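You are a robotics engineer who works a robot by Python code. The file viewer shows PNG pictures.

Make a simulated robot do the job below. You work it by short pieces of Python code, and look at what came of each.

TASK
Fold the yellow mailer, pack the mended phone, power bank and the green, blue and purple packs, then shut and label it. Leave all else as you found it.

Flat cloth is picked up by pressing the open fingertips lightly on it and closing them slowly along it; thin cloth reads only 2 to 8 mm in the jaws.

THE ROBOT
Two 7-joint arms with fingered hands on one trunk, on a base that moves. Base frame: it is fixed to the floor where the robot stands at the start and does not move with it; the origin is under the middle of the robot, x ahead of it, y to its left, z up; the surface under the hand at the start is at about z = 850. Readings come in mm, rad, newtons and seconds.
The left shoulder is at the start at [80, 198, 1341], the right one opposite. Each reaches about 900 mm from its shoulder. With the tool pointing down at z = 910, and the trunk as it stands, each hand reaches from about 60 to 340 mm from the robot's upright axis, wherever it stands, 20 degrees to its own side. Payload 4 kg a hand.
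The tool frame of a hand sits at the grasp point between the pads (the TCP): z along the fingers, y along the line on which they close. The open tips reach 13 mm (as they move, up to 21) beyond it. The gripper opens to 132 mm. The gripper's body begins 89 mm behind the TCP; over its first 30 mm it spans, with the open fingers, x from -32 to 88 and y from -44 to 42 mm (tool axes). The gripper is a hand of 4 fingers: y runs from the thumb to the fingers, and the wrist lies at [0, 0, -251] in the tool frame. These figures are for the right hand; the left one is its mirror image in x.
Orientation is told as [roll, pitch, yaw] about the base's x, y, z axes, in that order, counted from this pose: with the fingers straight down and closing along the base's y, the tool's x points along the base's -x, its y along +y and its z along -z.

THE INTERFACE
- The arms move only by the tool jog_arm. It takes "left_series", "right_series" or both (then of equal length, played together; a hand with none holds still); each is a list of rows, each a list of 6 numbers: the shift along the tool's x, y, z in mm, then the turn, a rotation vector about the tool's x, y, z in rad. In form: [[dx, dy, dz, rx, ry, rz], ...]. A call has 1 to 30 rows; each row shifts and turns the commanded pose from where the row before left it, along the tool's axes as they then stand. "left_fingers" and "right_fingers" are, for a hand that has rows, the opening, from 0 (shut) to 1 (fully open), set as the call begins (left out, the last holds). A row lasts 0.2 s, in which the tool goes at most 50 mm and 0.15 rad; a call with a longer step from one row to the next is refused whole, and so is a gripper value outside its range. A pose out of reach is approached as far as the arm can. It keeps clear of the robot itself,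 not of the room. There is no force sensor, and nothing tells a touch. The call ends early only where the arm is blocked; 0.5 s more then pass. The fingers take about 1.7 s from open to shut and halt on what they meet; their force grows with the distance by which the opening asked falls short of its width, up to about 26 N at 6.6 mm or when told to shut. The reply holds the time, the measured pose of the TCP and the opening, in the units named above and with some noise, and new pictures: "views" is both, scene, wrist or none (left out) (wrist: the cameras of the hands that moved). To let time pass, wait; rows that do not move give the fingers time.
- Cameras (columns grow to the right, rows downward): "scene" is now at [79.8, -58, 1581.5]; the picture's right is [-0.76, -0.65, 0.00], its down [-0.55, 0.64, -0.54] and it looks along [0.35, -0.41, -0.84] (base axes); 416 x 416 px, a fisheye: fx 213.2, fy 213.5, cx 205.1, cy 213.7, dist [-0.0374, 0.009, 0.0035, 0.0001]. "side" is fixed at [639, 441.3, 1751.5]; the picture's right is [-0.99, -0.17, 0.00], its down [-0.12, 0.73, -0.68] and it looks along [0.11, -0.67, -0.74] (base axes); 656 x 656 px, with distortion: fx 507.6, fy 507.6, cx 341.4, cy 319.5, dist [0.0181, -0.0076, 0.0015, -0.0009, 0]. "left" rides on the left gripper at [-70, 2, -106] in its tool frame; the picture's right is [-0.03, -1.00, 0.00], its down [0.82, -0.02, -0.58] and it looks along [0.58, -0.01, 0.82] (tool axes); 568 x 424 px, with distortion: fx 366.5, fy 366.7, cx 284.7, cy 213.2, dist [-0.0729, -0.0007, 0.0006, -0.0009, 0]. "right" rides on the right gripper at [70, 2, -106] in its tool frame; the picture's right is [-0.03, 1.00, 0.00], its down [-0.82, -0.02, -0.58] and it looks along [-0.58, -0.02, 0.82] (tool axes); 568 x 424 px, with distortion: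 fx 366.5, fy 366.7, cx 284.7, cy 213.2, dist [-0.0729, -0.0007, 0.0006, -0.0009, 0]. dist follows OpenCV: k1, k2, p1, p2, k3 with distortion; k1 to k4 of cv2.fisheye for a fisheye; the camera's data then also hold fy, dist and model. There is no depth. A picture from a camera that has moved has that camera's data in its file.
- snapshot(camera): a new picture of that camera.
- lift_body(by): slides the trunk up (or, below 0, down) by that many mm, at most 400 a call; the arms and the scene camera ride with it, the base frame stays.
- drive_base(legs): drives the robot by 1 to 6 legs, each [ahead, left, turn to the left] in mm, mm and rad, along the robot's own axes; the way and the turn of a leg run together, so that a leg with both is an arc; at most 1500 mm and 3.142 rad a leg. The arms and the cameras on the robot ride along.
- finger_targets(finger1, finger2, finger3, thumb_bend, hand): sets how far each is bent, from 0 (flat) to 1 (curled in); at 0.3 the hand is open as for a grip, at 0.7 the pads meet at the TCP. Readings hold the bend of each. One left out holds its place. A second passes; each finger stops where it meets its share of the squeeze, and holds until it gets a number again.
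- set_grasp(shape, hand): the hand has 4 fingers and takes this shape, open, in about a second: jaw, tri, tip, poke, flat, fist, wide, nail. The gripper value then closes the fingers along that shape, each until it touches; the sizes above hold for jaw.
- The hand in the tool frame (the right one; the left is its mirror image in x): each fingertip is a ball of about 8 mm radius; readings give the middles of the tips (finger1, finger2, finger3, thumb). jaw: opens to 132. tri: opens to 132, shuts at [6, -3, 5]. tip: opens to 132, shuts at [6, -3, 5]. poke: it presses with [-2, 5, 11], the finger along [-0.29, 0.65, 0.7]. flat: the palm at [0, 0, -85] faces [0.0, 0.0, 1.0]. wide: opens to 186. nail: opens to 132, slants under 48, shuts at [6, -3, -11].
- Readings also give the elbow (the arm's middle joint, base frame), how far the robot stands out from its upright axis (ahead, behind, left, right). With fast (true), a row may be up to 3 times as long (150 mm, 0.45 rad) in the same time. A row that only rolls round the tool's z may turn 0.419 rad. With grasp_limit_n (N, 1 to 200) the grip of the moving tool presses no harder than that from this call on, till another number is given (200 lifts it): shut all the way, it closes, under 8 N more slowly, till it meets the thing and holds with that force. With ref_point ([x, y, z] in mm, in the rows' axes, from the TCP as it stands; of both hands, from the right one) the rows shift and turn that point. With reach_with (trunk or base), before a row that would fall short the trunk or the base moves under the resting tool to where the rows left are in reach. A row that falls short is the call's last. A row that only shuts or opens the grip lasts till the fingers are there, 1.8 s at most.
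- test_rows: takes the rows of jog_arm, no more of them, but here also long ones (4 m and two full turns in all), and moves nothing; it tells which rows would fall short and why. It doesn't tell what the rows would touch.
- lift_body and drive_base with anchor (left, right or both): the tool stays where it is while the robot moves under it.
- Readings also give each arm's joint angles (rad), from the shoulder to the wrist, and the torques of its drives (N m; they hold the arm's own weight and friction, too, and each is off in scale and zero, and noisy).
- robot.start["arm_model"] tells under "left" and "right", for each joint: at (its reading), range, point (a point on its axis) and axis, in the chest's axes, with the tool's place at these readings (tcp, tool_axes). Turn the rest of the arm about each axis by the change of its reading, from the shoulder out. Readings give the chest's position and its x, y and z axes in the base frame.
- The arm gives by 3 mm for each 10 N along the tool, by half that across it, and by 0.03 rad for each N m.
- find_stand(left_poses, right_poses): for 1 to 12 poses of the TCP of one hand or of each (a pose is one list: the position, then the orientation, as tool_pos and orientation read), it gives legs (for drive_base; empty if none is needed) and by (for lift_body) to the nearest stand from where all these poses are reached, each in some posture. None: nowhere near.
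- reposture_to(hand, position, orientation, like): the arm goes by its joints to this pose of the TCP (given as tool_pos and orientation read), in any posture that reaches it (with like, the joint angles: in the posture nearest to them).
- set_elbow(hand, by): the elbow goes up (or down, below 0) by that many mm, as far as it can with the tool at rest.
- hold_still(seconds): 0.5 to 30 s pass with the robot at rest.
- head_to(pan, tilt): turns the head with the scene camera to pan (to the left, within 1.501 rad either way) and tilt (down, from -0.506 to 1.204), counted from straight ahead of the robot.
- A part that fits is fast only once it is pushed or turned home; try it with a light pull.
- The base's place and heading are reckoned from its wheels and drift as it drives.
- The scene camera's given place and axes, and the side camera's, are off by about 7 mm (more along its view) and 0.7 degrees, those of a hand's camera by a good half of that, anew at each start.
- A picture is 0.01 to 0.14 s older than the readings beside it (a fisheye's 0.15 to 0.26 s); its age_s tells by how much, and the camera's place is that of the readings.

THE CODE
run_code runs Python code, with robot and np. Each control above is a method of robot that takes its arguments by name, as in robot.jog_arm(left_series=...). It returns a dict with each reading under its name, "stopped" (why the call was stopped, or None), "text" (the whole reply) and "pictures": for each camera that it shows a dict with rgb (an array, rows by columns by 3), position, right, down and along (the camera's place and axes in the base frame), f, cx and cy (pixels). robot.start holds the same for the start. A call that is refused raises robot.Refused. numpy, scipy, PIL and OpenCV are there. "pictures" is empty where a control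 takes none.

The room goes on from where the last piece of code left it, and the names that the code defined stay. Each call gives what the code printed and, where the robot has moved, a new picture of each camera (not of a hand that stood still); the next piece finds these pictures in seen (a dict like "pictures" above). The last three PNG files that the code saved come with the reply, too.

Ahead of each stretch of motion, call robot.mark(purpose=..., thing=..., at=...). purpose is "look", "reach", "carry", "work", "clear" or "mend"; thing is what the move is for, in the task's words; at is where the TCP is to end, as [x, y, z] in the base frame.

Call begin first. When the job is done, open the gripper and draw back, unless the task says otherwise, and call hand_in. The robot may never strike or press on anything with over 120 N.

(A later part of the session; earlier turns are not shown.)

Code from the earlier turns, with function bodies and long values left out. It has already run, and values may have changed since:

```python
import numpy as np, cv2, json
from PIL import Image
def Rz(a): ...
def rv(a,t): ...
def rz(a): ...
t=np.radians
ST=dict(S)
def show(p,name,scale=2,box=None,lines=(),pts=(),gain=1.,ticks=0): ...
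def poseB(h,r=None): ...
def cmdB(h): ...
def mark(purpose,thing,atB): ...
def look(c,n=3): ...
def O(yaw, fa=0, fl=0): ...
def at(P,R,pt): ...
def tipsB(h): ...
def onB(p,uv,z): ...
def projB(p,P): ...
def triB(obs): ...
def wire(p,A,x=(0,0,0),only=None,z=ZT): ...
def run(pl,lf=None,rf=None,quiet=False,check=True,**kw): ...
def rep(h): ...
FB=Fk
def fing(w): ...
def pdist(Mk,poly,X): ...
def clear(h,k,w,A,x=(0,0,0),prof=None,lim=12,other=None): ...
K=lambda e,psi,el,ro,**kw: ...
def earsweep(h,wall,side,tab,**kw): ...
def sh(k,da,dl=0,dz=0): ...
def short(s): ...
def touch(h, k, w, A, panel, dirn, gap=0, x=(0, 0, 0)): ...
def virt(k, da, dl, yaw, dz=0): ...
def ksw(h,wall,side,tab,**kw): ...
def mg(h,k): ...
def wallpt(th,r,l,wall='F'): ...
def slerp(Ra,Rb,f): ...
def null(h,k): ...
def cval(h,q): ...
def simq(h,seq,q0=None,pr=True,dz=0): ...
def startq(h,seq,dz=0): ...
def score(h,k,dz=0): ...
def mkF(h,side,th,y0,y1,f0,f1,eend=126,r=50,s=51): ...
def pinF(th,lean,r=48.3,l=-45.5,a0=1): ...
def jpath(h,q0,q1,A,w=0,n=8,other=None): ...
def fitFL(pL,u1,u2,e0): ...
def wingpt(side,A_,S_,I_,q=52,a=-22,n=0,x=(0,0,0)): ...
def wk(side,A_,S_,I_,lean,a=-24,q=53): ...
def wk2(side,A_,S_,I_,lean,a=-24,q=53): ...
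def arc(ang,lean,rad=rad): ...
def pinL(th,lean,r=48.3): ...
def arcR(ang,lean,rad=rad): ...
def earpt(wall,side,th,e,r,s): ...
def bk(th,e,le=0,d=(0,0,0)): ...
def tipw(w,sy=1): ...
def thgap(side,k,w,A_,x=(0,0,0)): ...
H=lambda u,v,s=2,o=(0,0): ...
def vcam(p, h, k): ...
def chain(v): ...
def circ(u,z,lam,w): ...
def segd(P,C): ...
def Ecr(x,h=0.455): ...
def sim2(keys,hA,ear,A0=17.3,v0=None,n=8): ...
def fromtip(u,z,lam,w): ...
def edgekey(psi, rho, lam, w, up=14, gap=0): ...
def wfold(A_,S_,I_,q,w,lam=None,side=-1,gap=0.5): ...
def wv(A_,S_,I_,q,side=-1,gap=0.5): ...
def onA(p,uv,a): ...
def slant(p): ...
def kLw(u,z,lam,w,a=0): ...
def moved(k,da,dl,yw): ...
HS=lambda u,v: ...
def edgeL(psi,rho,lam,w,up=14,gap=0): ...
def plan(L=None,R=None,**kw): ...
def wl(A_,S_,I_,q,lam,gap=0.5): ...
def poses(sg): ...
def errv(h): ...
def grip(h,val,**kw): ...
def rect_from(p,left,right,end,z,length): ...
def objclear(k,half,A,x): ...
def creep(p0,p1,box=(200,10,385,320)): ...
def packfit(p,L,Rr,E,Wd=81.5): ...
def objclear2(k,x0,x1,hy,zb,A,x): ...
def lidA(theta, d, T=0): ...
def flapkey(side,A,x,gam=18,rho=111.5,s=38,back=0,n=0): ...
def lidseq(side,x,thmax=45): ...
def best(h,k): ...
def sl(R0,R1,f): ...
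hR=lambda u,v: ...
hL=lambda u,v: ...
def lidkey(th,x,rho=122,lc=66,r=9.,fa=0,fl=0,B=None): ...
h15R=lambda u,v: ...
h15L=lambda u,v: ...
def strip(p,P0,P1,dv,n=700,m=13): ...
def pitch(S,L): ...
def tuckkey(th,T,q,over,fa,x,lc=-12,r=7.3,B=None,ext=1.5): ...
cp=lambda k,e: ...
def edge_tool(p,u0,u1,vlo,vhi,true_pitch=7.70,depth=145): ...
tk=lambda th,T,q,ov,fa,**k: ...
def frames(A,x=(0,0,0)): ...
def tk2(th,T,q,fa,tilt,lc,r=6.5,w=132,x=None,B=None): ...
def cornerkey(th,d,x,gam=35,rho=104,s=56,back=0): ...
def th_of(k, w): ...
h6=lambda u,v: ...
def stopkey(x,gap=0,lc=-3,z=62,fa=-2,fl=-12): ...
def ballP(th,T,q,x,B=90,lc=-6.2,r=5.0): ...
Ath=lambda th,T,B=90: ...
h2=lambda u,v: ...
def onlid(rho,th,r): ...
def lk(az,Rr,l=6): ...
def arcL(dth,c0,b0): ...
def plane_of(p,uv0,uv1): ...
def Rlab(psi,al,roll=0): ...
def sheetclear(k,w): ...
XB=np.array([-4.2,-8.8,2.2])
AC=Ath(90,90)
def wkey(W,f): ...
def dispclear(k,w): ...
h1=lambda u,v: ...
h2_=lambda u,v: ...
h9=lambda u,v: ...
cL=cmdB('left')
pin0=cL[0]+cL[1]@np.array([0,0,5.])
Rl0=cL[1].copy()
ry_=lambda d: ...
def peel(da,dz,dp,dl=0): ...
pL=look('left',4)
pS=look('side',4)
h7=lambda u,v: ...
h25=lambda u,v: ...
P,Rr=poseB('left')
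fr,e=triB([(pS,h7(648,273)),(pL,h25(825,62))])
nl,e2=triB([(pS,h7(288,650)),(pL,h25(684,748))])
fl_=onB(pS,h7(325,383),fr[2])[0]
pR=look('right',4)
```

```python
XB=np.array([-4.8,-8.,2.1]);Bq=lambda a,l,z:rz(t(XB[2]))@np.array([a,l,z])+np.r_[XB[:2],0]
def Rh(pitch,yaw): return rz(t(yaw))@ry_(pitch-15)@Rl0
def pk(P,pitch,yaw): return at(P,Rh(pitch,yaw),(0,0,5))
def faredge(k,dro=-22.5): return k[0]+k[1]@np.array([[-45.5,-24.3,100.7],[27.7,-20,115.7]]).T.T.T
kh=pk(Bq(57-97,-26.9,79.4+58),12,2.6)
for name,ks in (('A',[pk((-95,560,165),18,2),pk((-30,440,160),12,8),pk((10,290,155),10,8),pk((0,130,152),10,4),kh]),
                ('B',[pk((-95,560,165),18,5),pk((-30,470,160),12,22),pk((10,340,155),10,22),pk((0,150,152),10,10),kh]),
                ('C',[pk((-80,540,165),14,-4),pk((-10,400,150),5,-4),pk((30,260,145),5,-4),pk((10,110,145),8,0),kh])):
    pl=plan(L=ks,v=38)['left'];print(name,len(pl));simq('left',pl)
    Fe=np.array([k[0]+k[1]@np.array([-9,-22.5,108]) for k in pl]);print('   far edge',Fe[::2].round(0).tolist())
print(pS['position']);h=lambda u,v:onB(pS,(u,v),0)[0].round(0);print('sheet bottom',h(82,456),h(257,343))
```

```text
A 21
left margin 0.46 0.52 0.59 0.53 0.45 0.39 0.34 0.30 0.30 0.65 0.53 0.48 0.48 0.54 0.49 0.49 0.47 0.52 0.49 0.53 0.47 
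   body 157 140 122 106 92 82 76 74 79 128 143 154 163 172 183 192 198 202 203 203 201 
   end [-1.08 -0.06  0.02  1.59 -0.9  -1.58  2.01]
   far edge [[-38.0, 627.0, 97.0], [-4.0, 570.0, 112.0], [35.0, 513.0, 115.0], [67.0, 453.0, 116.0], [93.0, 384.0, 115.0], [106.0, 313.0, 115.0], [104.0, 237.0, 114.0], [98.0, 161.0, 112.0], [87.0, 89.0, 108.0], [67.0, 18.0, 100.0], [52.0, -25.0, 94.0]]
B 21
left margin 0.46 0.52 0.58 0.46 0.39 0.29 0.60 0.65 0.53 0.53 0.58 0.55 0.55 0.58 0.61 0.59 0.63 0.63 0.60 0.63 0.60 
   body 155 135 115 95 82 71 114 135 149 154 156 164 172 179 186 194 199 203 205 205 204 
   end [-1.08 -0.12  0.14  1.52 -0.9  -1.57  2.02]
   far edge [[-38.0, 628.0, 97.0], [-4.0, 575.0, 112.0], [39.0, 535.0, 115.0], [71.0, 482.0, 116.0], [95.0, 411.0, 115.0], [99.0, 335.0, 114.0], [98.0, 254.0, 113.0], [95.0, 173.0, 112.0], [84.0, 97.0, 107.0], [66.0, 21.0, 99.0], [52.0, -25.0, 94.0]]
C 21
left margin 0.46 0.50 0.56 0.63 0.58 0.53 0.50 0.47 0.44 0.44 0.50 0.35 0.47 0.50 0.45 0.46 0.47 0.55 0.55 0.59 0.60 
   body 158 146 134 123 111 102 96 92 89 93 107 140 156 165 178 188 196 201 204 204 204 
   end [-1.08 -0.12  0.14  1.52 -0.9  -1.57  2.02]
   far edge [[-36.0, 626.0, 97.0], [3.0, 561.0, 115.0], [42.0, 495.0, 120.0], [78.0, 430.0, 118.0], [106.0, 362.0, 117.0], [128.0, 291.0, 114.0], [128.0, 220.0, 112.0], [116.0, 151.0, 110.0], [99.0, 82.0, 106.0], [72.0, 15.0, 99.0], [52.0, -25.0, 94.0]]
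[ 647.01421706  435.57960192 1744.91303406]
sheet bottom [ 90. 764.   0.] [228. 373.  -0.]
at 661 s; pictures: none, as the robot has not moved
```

```python
def wk(W,pitch,yaw): Rr=Rh(pitch,yaw);return (np.array(W,float)+251*Rr[:,2],Rr)
for name,ks in (('D',[wk((-280,560,225),13,-15),wk((-175,465,200),8,-32),wk((-125,320,195),8,-34),wk((-165,130,195),10,-14),kh]),
                ('E',[wk((-290,565,215),10,-15),wk((-190,465,185),5,-32),wk((-145,320,180),5,-34),wk((-185,130,185),8,-14),kh])):
    pl=plan(L=ks,v=40,w=0.11)['left'];print(name,len(pl));simq('left',pl)
    Fe=np.array([k[0]+k[1]@np.array([-9,-22.5,108]) for k in pl]);print('   far edge',Fe[::2].round(0).tolist());print('   tcp',[k[0].round(0).tolist() for k in pl[::2]])
    print([dispclear(k,0) for k in pl[:8]],[clear('left',k,0,AC,XB,lim=15,other=(poseB('right'),30)) for k in pl[-8:]])
```

```text
D 22
left margin 0.47 0.53 0.60 0.66 0.73 0.81 0.82 0.83 0.84 0.84 0.81 0.78 0.75 0.64 0.56 0.63 0.49 0.46 0.43 0.39 0.50 0.47 
   body 163 162 163 163 161 159 156 155 155 147 142 140 137 129 131 172 184 191 196 199 202 201 
   end [-1.08 -0.06  0.02  1.59 -0.9  -1.58  2.01]
   far edge [[-31.0, 627.0, 97.0], [31.0, 563.0, 115.0], [81.0, 489.0, 123.0], [119.0, 407.0, 126.0], [148.0, 322.0, 127.0], [177.0, 244.0, 125.0], [192.0, 167.0, 122.0], [191.0, 121.0, 115.0], [174.0, 76.0, 108.0], [129.0, 27.0, 101.0], [65.0, -17.0, 95.0]]
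   tcp [[-125.0, 621.0, 156.0], [-67.0, 572.0, 166.0], [-18.0, 513.0, 168.0], [23.0, 443.0, 167.0], [55.0, 370.0, 165.0], [85.0, 294.0, 162.0], [102.0, 219.0, 160.0], [93.0, 151.0, 155.0], [72.0, 88.0, 149.0], [27.0, 27.0, 144.0], [-36.0, -28.0, 139.0]]
['disp th.1 54', 'disp th.2 53', 'disp f3.2 54', 'disp f3.2 56', 'disp f3.2 67', 'disp f3.2 87', 'disp body 104', 'disp wrist 113'] ['', '', '', '', '', '', '', '']
E 22
left margin 0.46 0.52 0.58 0.64 0.71 0.78 0.82 0.82 0.81 0.81 0.77 0.73 0.70 0.59 0.55 0.51 0.43 0.33 0.48 0.43 0.48 0.47 
   body 163 163 165 167 164 160 157 154 151 142 135 132 129 121 128 172 183 192 196 200 201 201 
   end [-1.08 -0.06  0.02  1.59 -0.9  -1.58  2.01]
   far edge [[-32.0, 627.0, 98.0], [30.0, 563.0, 121.0], [76.0, 489.0, 131.0], [110.0, 407.0, 131.0], [135.0, 322.0, 131.0], [161.0, 245.0, 128.0], [175.0, 169.0, 126.0], [175.0, 123.0, 118.0], [159.0, 80.0, 110.0], [120.0, 30.0, 102.0], [63.0, -17.0, 95.0]]
   tcp [[-126.0, 621.0, 156.0], [-69.0, 573.0, 169.0], [-24.0, 513.0, 170.0], [12.0, 444.0, 167.0], [41.0, 371.0, 163.0], [68.0, 295.0, 160.0], [83.0, 221.0, 158.0], [75.0, 156.0, 153.0], [56.0, 93.0, 148.0], [17.0, 31.0, 144.0], [-38.0, -28.0, 139.0]]
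['disp th.1 55', 'disp th.2 54', 'disp f3.2 55', 'disp f3.2 56', 'disp f3.2 67', 'disp body 84', 'disp body 99', 'disp wrist 108'] ['', '', '', '', '', '', '', '']
at 661 s; pictures: none, as the robot has not moved
```

```python
eL=np.array([0.5,-1.2,0.5])
ks=[wk((-283,562,222),12,-15),wk((-180,465,195),7,-32),wk((-132,320,190),7,-34),wk((-172,130,192),9,-14),cp(kh,eL)]
pl=plan(L=ks,v=38,w=0.10);print(len(pl['left']),min(x[1] for x in simq('left',pl['left'],pr=False)))
mark('carry','label',kh[0])
run(pl)
pL=look('left',4);pS=look('side',4);pR=look('right',4)
TG=np.array([Bq(a,l,79.4) for a,l in ((57,19.6),(57,-56.4),(-57,-56.4),(-57,19.6),(57,19.6))])
show(pS,'s.png',7,box=(400,285,560,420),lines=[projB(pS,TG+[0,3,0])],gain=1.3)
show(pR,'r.png',2.5,lines=[projB(pR,TG)],gain=1.2)
show(pL,'l.png',2,lines=[projB(pL,TG)]+wire(pL,AC,XB,only=['Lid'],z=0.35),gain=1.1)
```

```text
23 129.34458518189297
left at [-48.4 -38.9 138.8] err [ 0.7 -2.7  0.9] rot [-0.     0.002 -0.001] w 0.1 q [-1.08 -0.43  0.81  1.03  1.29  1.54 -1.91] chest 1422.5
at 666 s; pictures: scene, left, side, s.png, r.png, l.png
```

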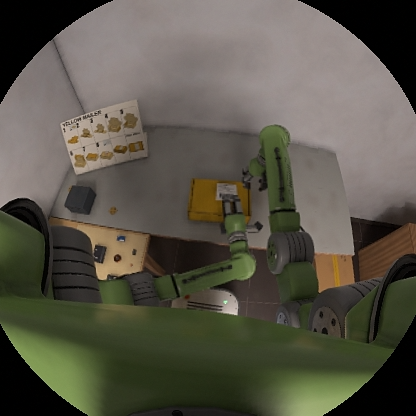

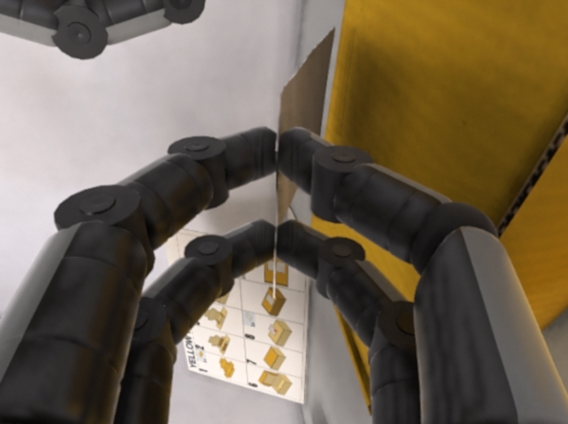

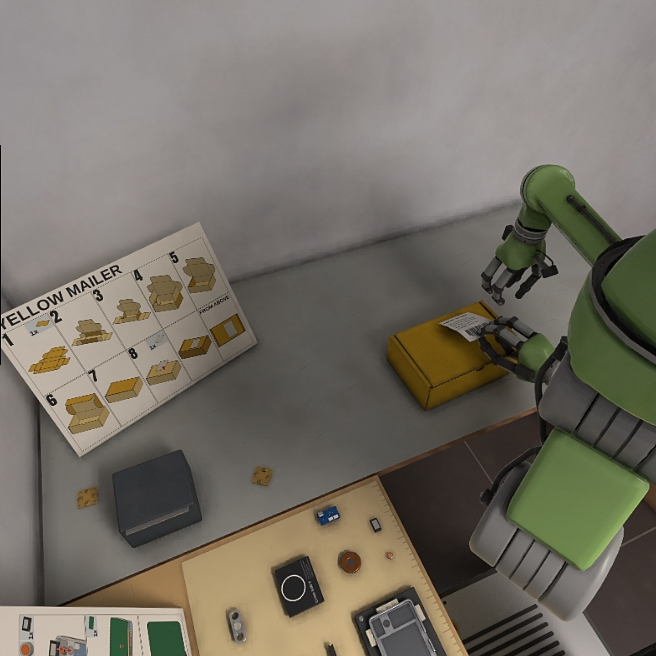

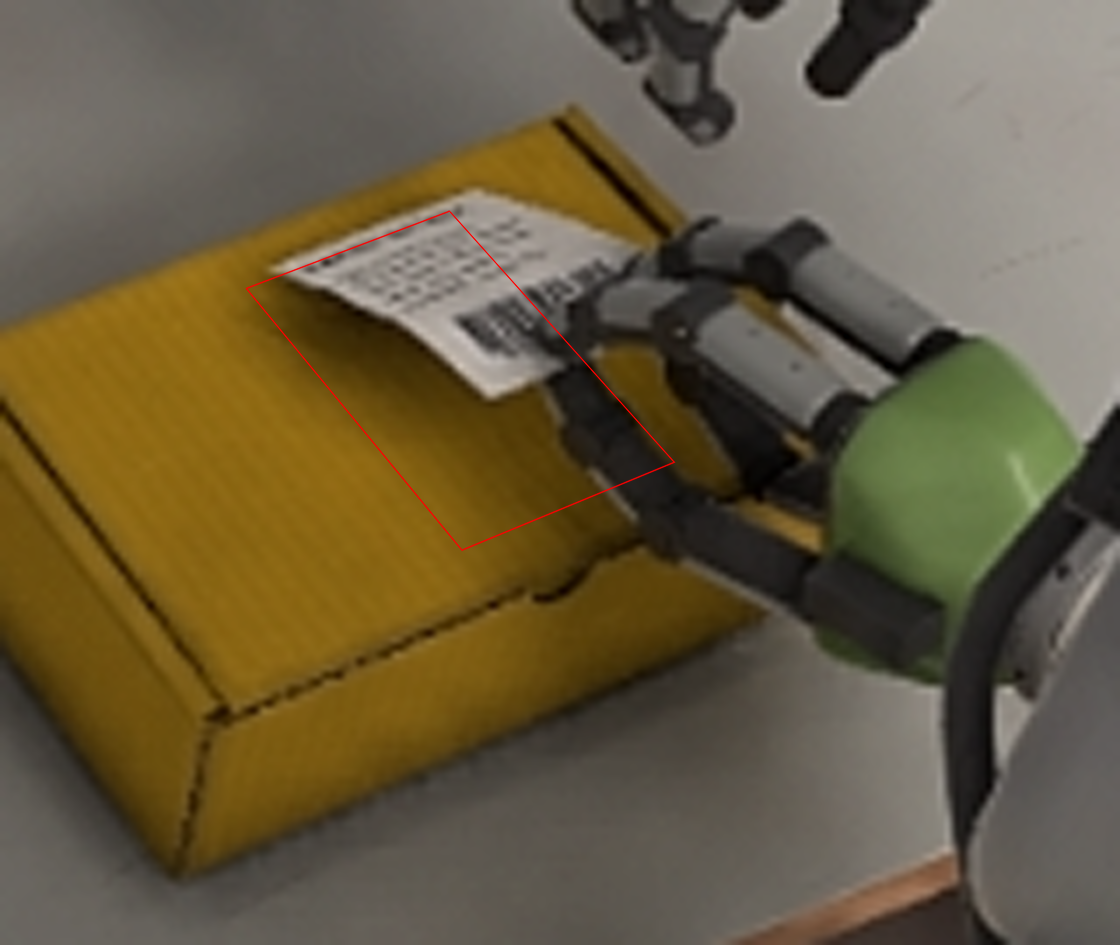

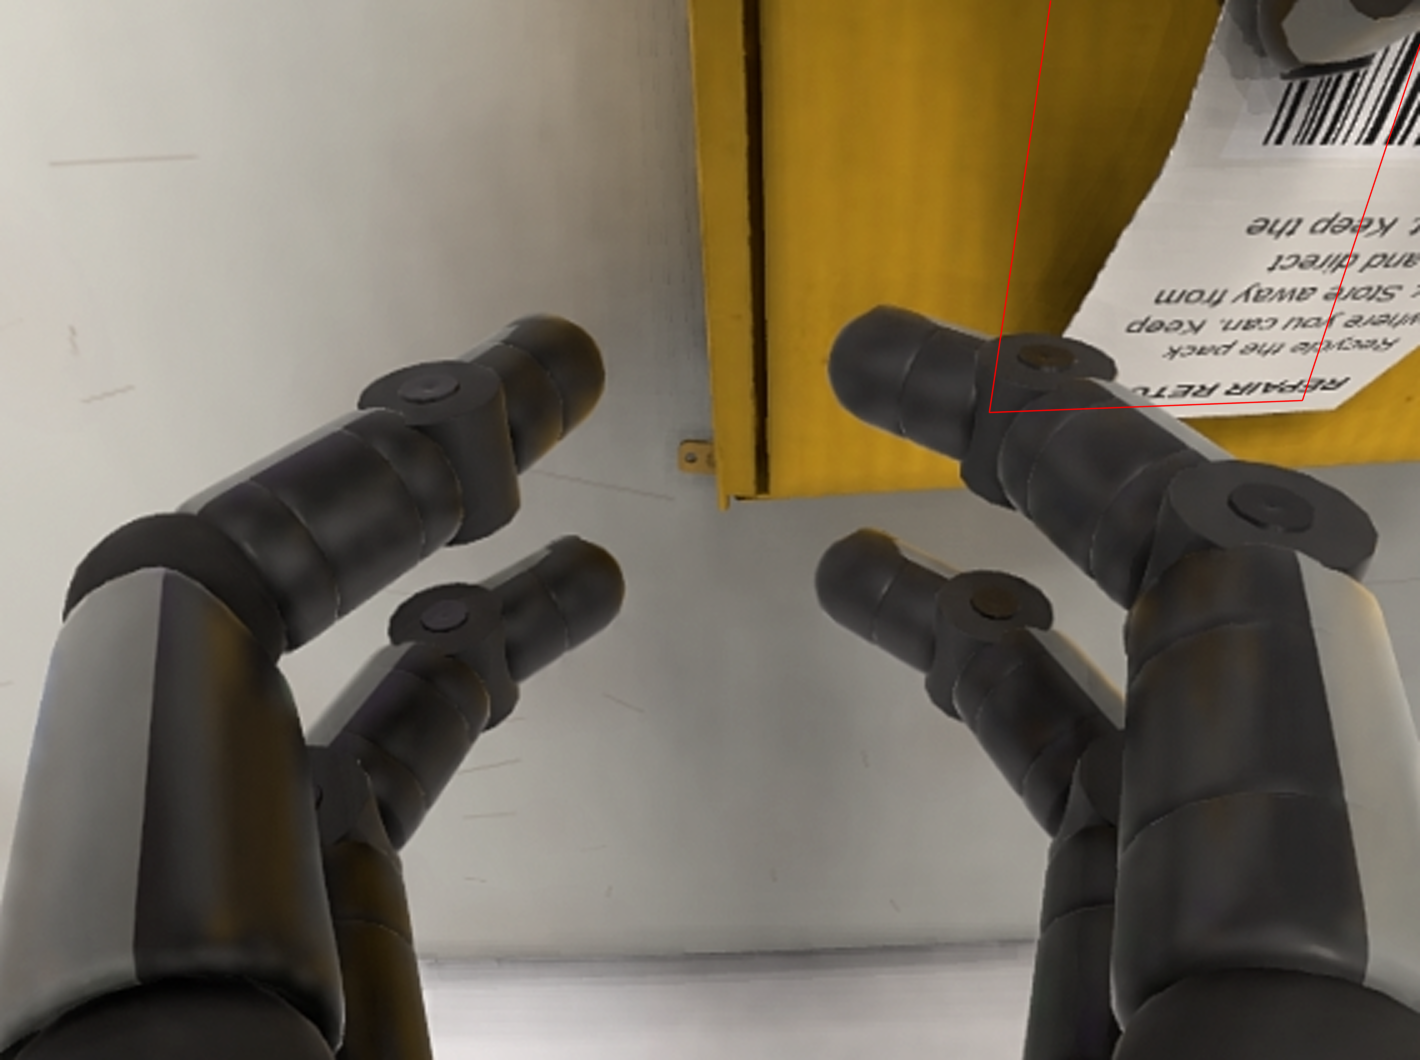

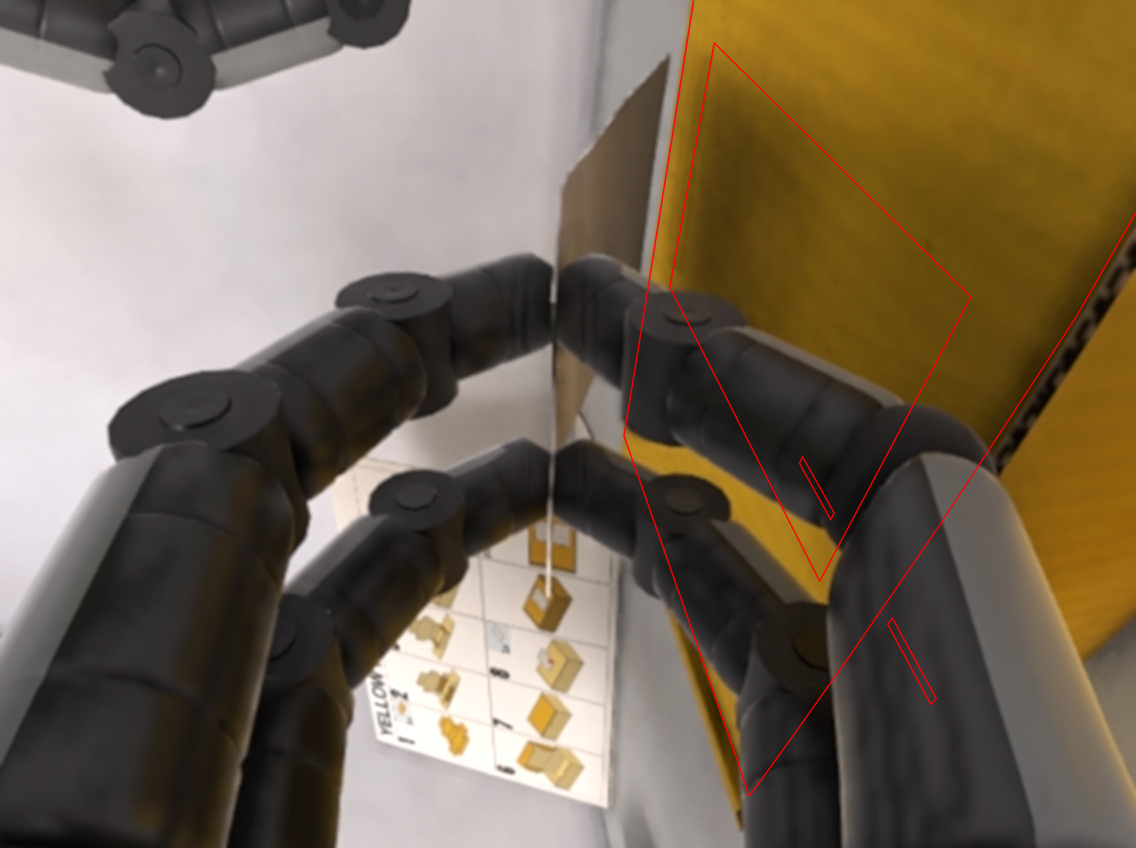

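```python
h7=lambda u,v:H(u,v,7,(400,285))
pS_c=dict(pS);pS_c['position']=np.array(pS['position'])+Rz(FB[1])@np.array([0,-3.,0])
toB=lambda P:(rz(-t(XB[2]))@(np.array(P)-np.r_[XB[:2],0])).round(1)
fr=triB([(pS_c,h7(476,189)),(pL,h2(671,52))]);fl_=triB([(pS_c,h7(268,271)),(pR,h25(1335,409))]);nl=triB([(pS_c,h7(487,399)),(pL,h2(549,598))])
for nm,x in (('far right',fr),('far left',fl_),('near left',nl)): print(nm,toB(x[0]),x[1])
P,Rr=poseB('left');print('pinch',toB(P+5*Rr[:,2]))
print('far edge by R cam',[toB(onB(pR,h25(*q),fl_[0][2])[0]) for q in ((1170,416),(1335,409))])
```

```text
far right [ 49.1 -57.2  94.7] [array([-0.2,  0.5]), array([-1.8, -1.8])]
far left [51.2 17.7 92.6] [array([-0.1, -0.2]), array([-0.1, -0.8])]
near left [-50.9  19.6 139.6] [array([0. , 0.2]), array([-0.8, -0.7])]
pinch [-39.9 -28.4 137.7]
far edge by R cam [array([ 51.9, -20.6,  92.6]), array([51.7, 18. , 92.6])]
at 666 s; pictures: none, as the robot has not moved
```

```python
eL=poseB('left')[0]-cmdB('left')[0];print(eL)
ks=[cp(pk(Bq(*p),pt,3.0),eL) for p,pt in (((-33.8,-27.2,130),12),((-33.8,-27.2,123.3),12),((-36,-27.2,118),17),((-39,-27.2,114),23))]
def rkey(a,z,l=-18.4,fa=4): return at(Bq(a,l,z),rz(t(XB[2]))@O(0,fa,0),(18,0,5))
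eR=np.array([0.8,-0.8,-1.5])
kRs=[cp(rkey(36,150,-70),eR),cp(rkey(45,118),eR)]
pl=plan(L=ks,R=kRs,v=16,w=0.05)
pll=plan(L=ks,v=4.5,w=0.05)['left'];plr=plan(R=kRs,v=16)['right'];n=max(len(pll),len(plr));pll+=[pll[-1]]*(n-len(pll));plr=[cmdB('right')]*(n-len(plr))+plr
for kl,kr in list(zip(pll,plr))[::2]+[(pll[-1],plr[-1])]: print(toB(kl[0]),toB(kr[0]),clear('left',(kl[0]+eL,kl[1]),0,AC,XB,lim=15,other=(kr,36)))
print(clear('left',(pll[-1][0]+eL,pll[-1][1]),0,AC,XB,lim=15,other=(rkey(45,88),36)))
```

```text
[ 0.65996815 -2.6840451   0.8566015 ]
[-44.1 -26.3 137.1] [  25.5 -118.   155. ] 
[-39.3 -25.4 131.2] [  37.5 -100.9  157. ] F:th.2 14.5, Lid:th.2 14.7
[-39.2 -25.4 123.2] [ 51.5 -73.6 157.7] F:th.2 7.1, Lid:th.1.75 7.5, T:th.2 8.4
[-41.4 -25.4 118.3] [ 58.  -46.8 150.5] Lid:th.1.75 7.4, F:th.1.75 7.5, T:th.1.75 8.3
[-43.7 -25.4 115.4] [ 61.6 -21.8 129.9] Lid:th.1.5 8.1, F:th.1.5 9.0, T:th.1.5 9.4
[-44.1 -25.4 115.1] [ 61.8 -17.6 125.7] Lid:th.1.5 8.3, F:th.1.5 9.2, T:th.1.5 9.6
Lid:th.1.5 8.3, F:th.1.5 9.2, T:th.1.5 9.6, HAND f2.1.75-cam 32
at 666 s; pictures: none, as the robot has not moved
```

```python
mark('carry','label',pll[-1][0])
run({'left':pll,'right':plr},rf=36/132)
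pL=look('left',4);pS=look('side',4);pR=look('right',4)
show(pS,'s.png',7,box=(400,285,560,420),lines=[projB(pS,TG+[0,3,0])],gain=1.3)
show(pR,'r.png',2,lines=[projB(pR,TG)],gain=1.1)
show(pL,'l.png',2,lines=[projB(pL,TG)],gain=1.1);print(ST['left_gripper_width'])
```

```text
left at [-45.7 -34.3 115.8] err [2.2 0.7 0.7] rot [-0.002  0.001  0.001] w 0.1 q [-1.03 -0.45  0.87  1.05  1.52  1.51 -2.05] chest 1421.0
right at [ 58.9 -26.1 124.5] err [ 1.2 -2.8 -1.2] rot [-0.002  0.001  0.002] w 35.6 q [-0.37  0.25  0.83  0.66  0.67 -2.06 -0.58] chest 1421.0
0.1
at 669 s; pictures: scene, right, left, side, s.png, r.png, l.png
```

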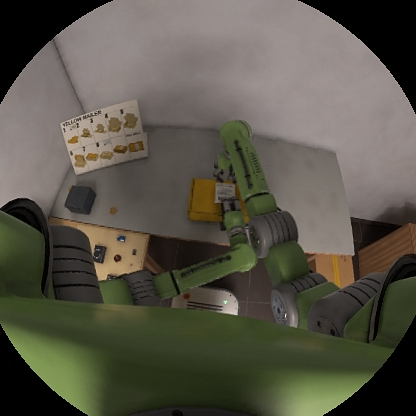

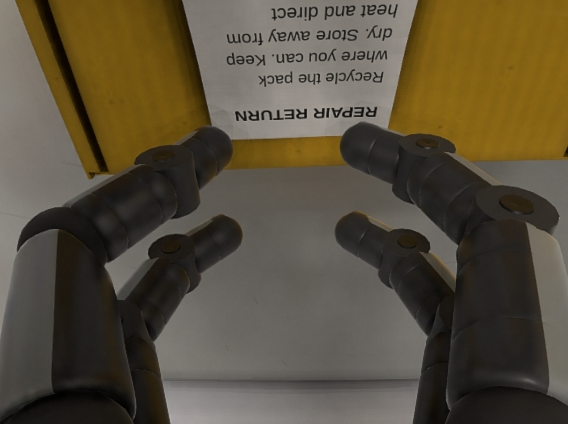

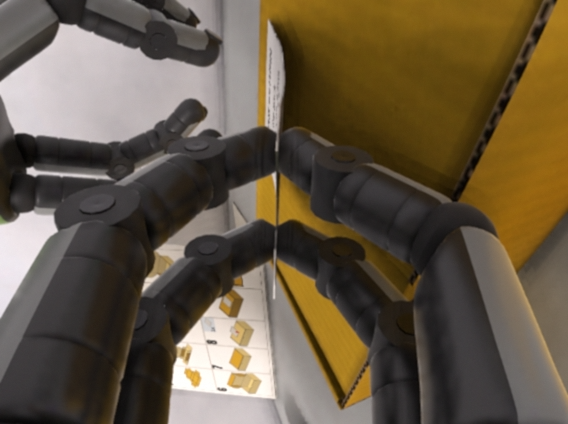

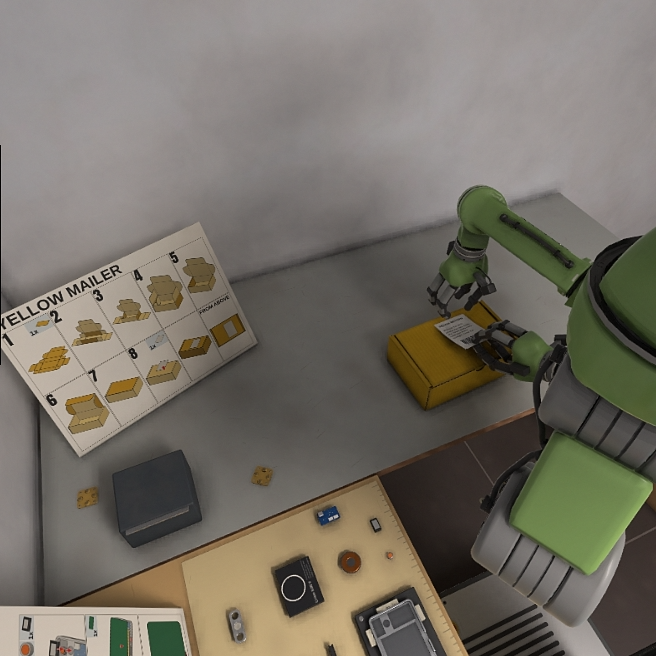

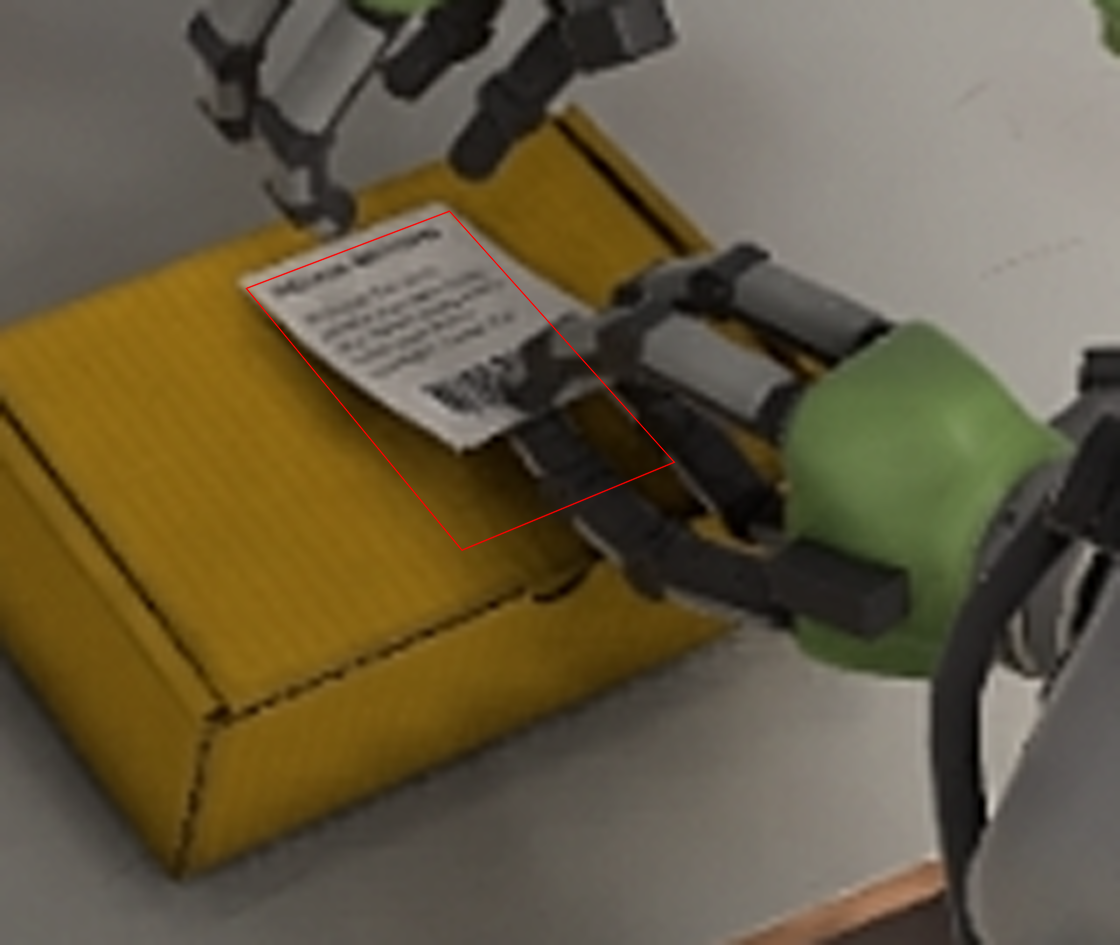

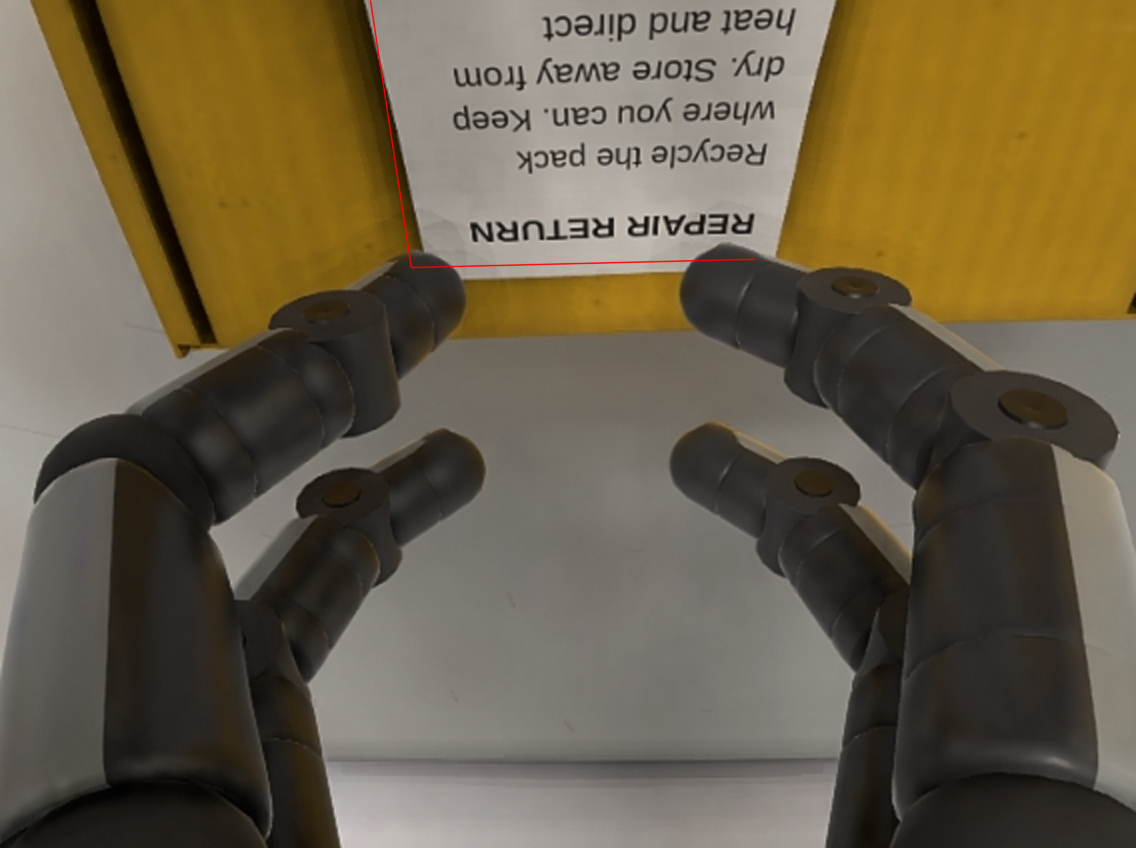

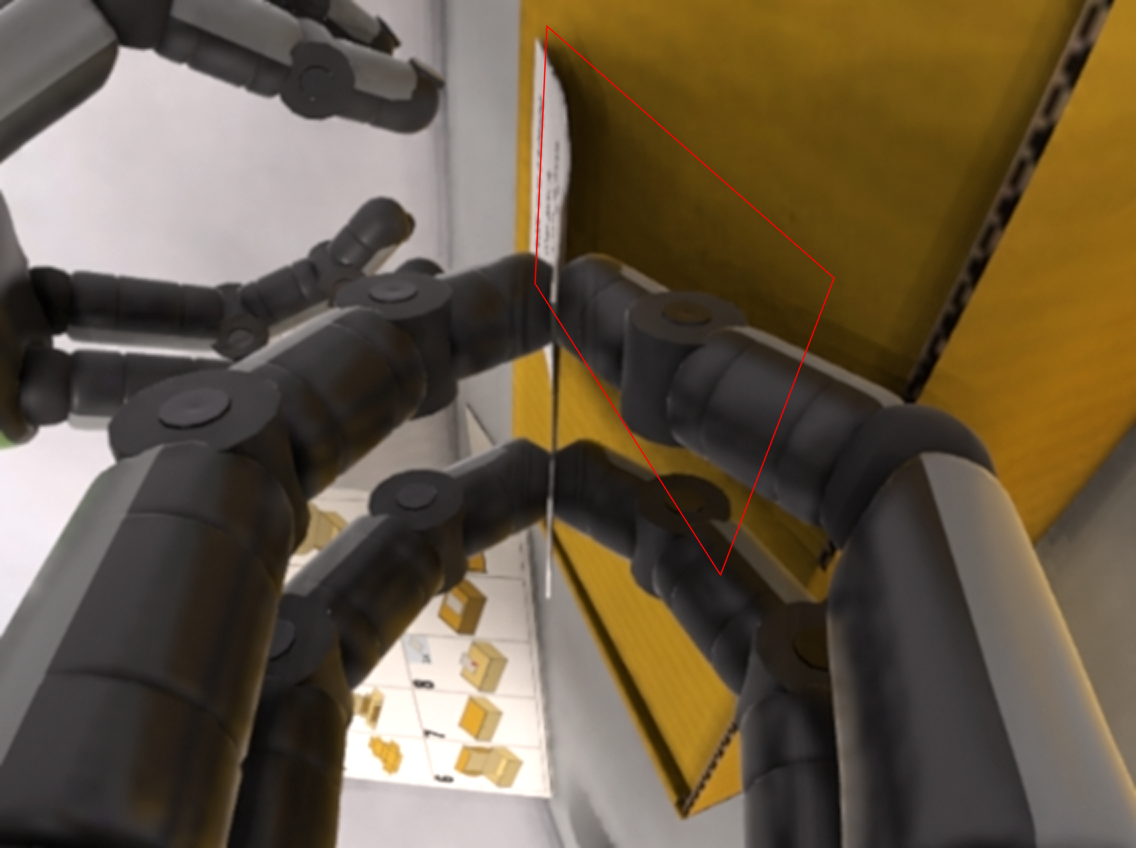

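```python
import inspect
rep('left'); rep('right')
print(eR, XB)
```

```text
left at [-45.7 -34.3 115.8] err [2.2 0.7 0.7] rot [-0.002  0.001  0.001] w 0.1 q [-1.03 -0.45  0.87  1.05  1.52  1.51 -2.05] chest 1421.0
right at [ 58.9 -26.1 124.5] err [ 1.2 -2.8 -1.2] rot [-0.002  0.001  0.002] w 35.6 q [-0.37  0.25  0.83  0.66  0.67 -2.06 -0.58] chest 1421.0
[ 0.8 -0.8 -1.5] [-4.8 -8.   2.1]
at 669 s; pictures: none, as the robot has not moved
```

```python
ps=look('side',5);pl_=look('left',3);pr=look('right',3);pc=look('scene',3)
show(ps,'a.png',5,box=(380,265,580,430))
im=np.hstack([show(pl_,None,1.5),show(pr,None,1.5)]);Image.fromarray(im).save('b.png')
show(pc,'c.png',2)
print(tipsB('left'),tipsB('right'))
print([toB(x) for x in tipsB('left')],[toB(x) for x in tipsB('right')])
```

```text
[[-35.00503817 -49.79304716 117.69044925]
 [-43.35805804 -15.22429766 119.83721819]
 [-47.43740416 -16.7465607  109.37864991]
 [-40.22883015 -53.03857708 108.27139766]] [[ 40.55023894  -0.3946     118.03937861]
 [ 74.94366279   0.54959225 120.61831192]
 [ 77.7654791  -51.57967243 120.87738148]
 [ 41.06424925 -53.11343373 118.63968091]]
[array([-31.7, -40.7, 117.7]), array([-38.8,  -5.8, 119.8]), array([-42.9,  -7.2, 109.4]), array([-37.1, -43.7, 108.3])] [array([ 45.6,   5.9, 118. ]), array([ 80. ,   5.6, 120.6]), array([ 80.9, -46.6, 120.9]), array([ 44.2, -46.8, 118.6])]
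at 669 s; pictures: a.png, b.png, c.png
```

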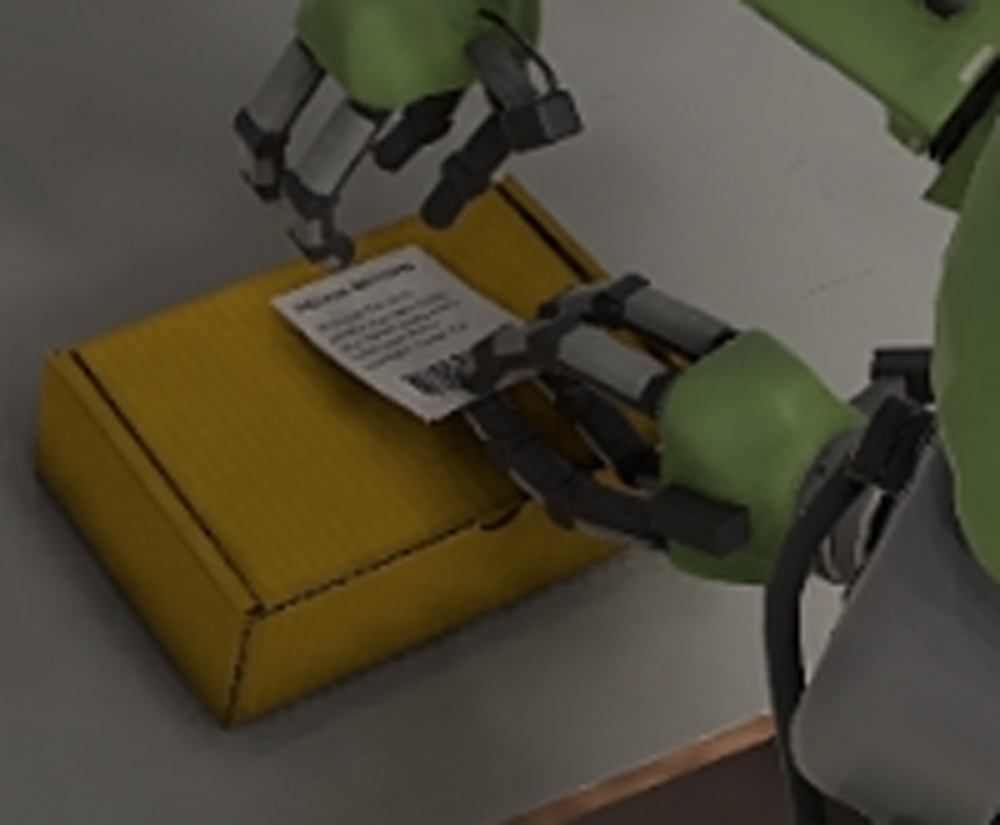

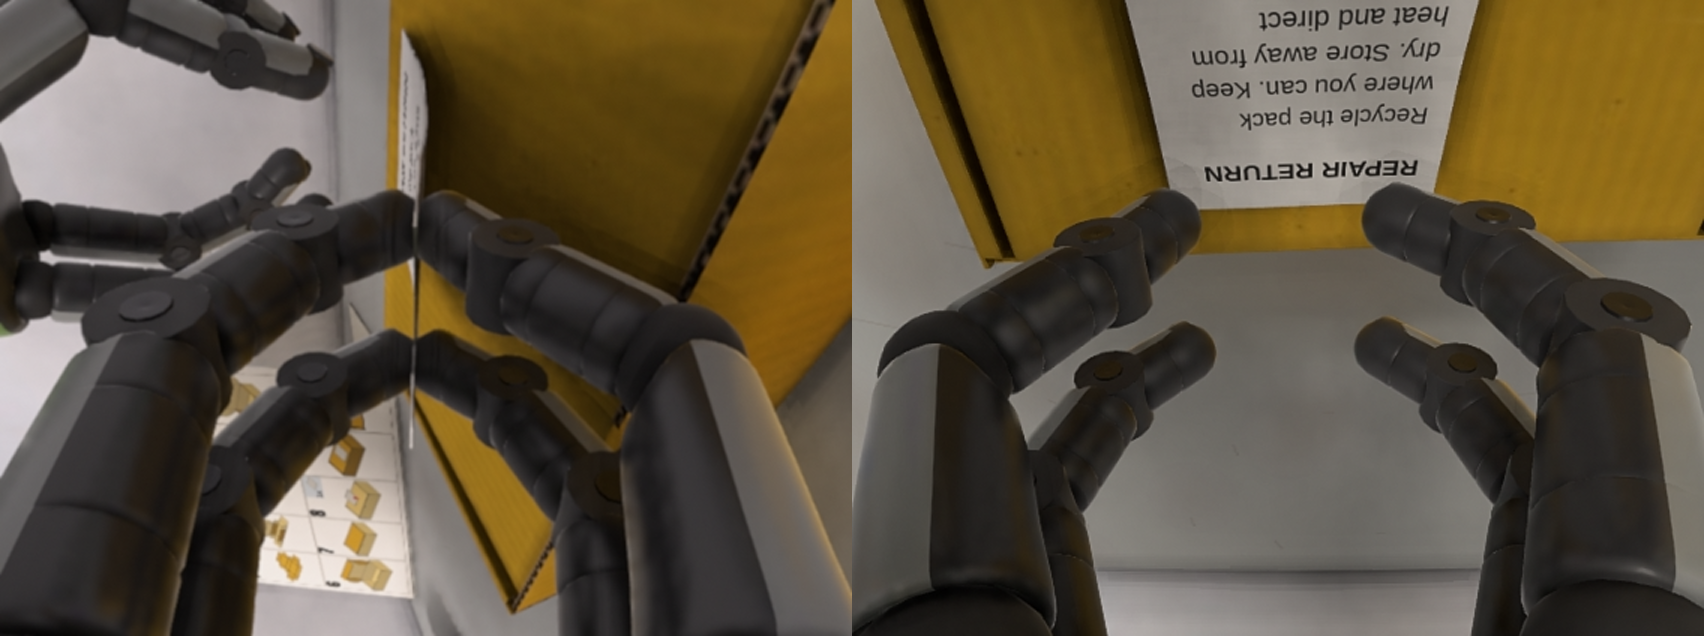

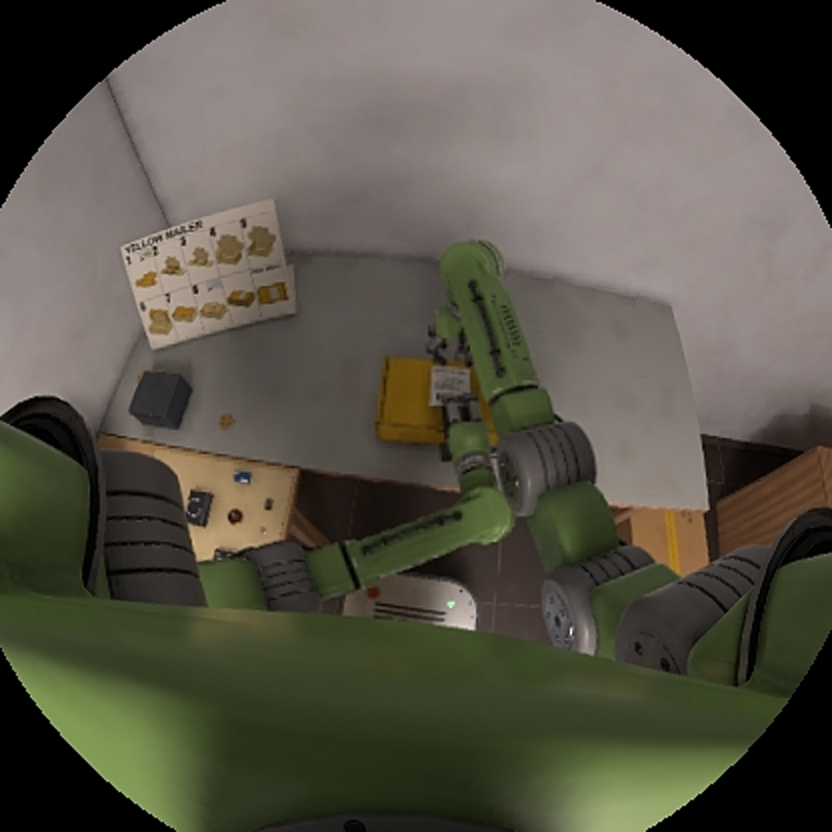

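```python
eR=np.array([1.0,-2.2,-1.3])
k1=cp(rkey(48,96),eR);k2=cp(rkey(48,86.5),eR)
mark('work','label',k2[0])
print(clear('right',rkey(48,86.5),36,AC,XB,other=(poseB('left'),0)))
run(plan(R=[k1,k2],v=12))
print([toB(x) for x in tipsB('right')])
ps=look('side',5);pl_=look('left',3);pr=look('right',3)
show(ps,'a.png',5,box=(380,265,580,430))
im=np.hstack([show(pl_,None,1.5),show(pr,None,1.5)]);Image.fromarray(im).save('b.png')
```

```text
Lid:f1.0 -1.1, B:f2.0 4.4, HAND cam-f2.1.75 32
right at [ 61.4 -22.8  94.7] err [ 0.9 -1.   0.7] rot [-0.     0.001  0.002] w 36.0 q [-0.37  0.29  0.74  0.64  0.61 -1.95 -0.63] chest 1421.0
[array([47.6,  7.5, 88.5]), array([82.6,  8.8, 90.9]), array([ 83.6, -43.4,  91. ]), array([ 46.8, -43.6,  88.8])]
at 670 s; pictures: scene, right, side, a.png, b.png
```

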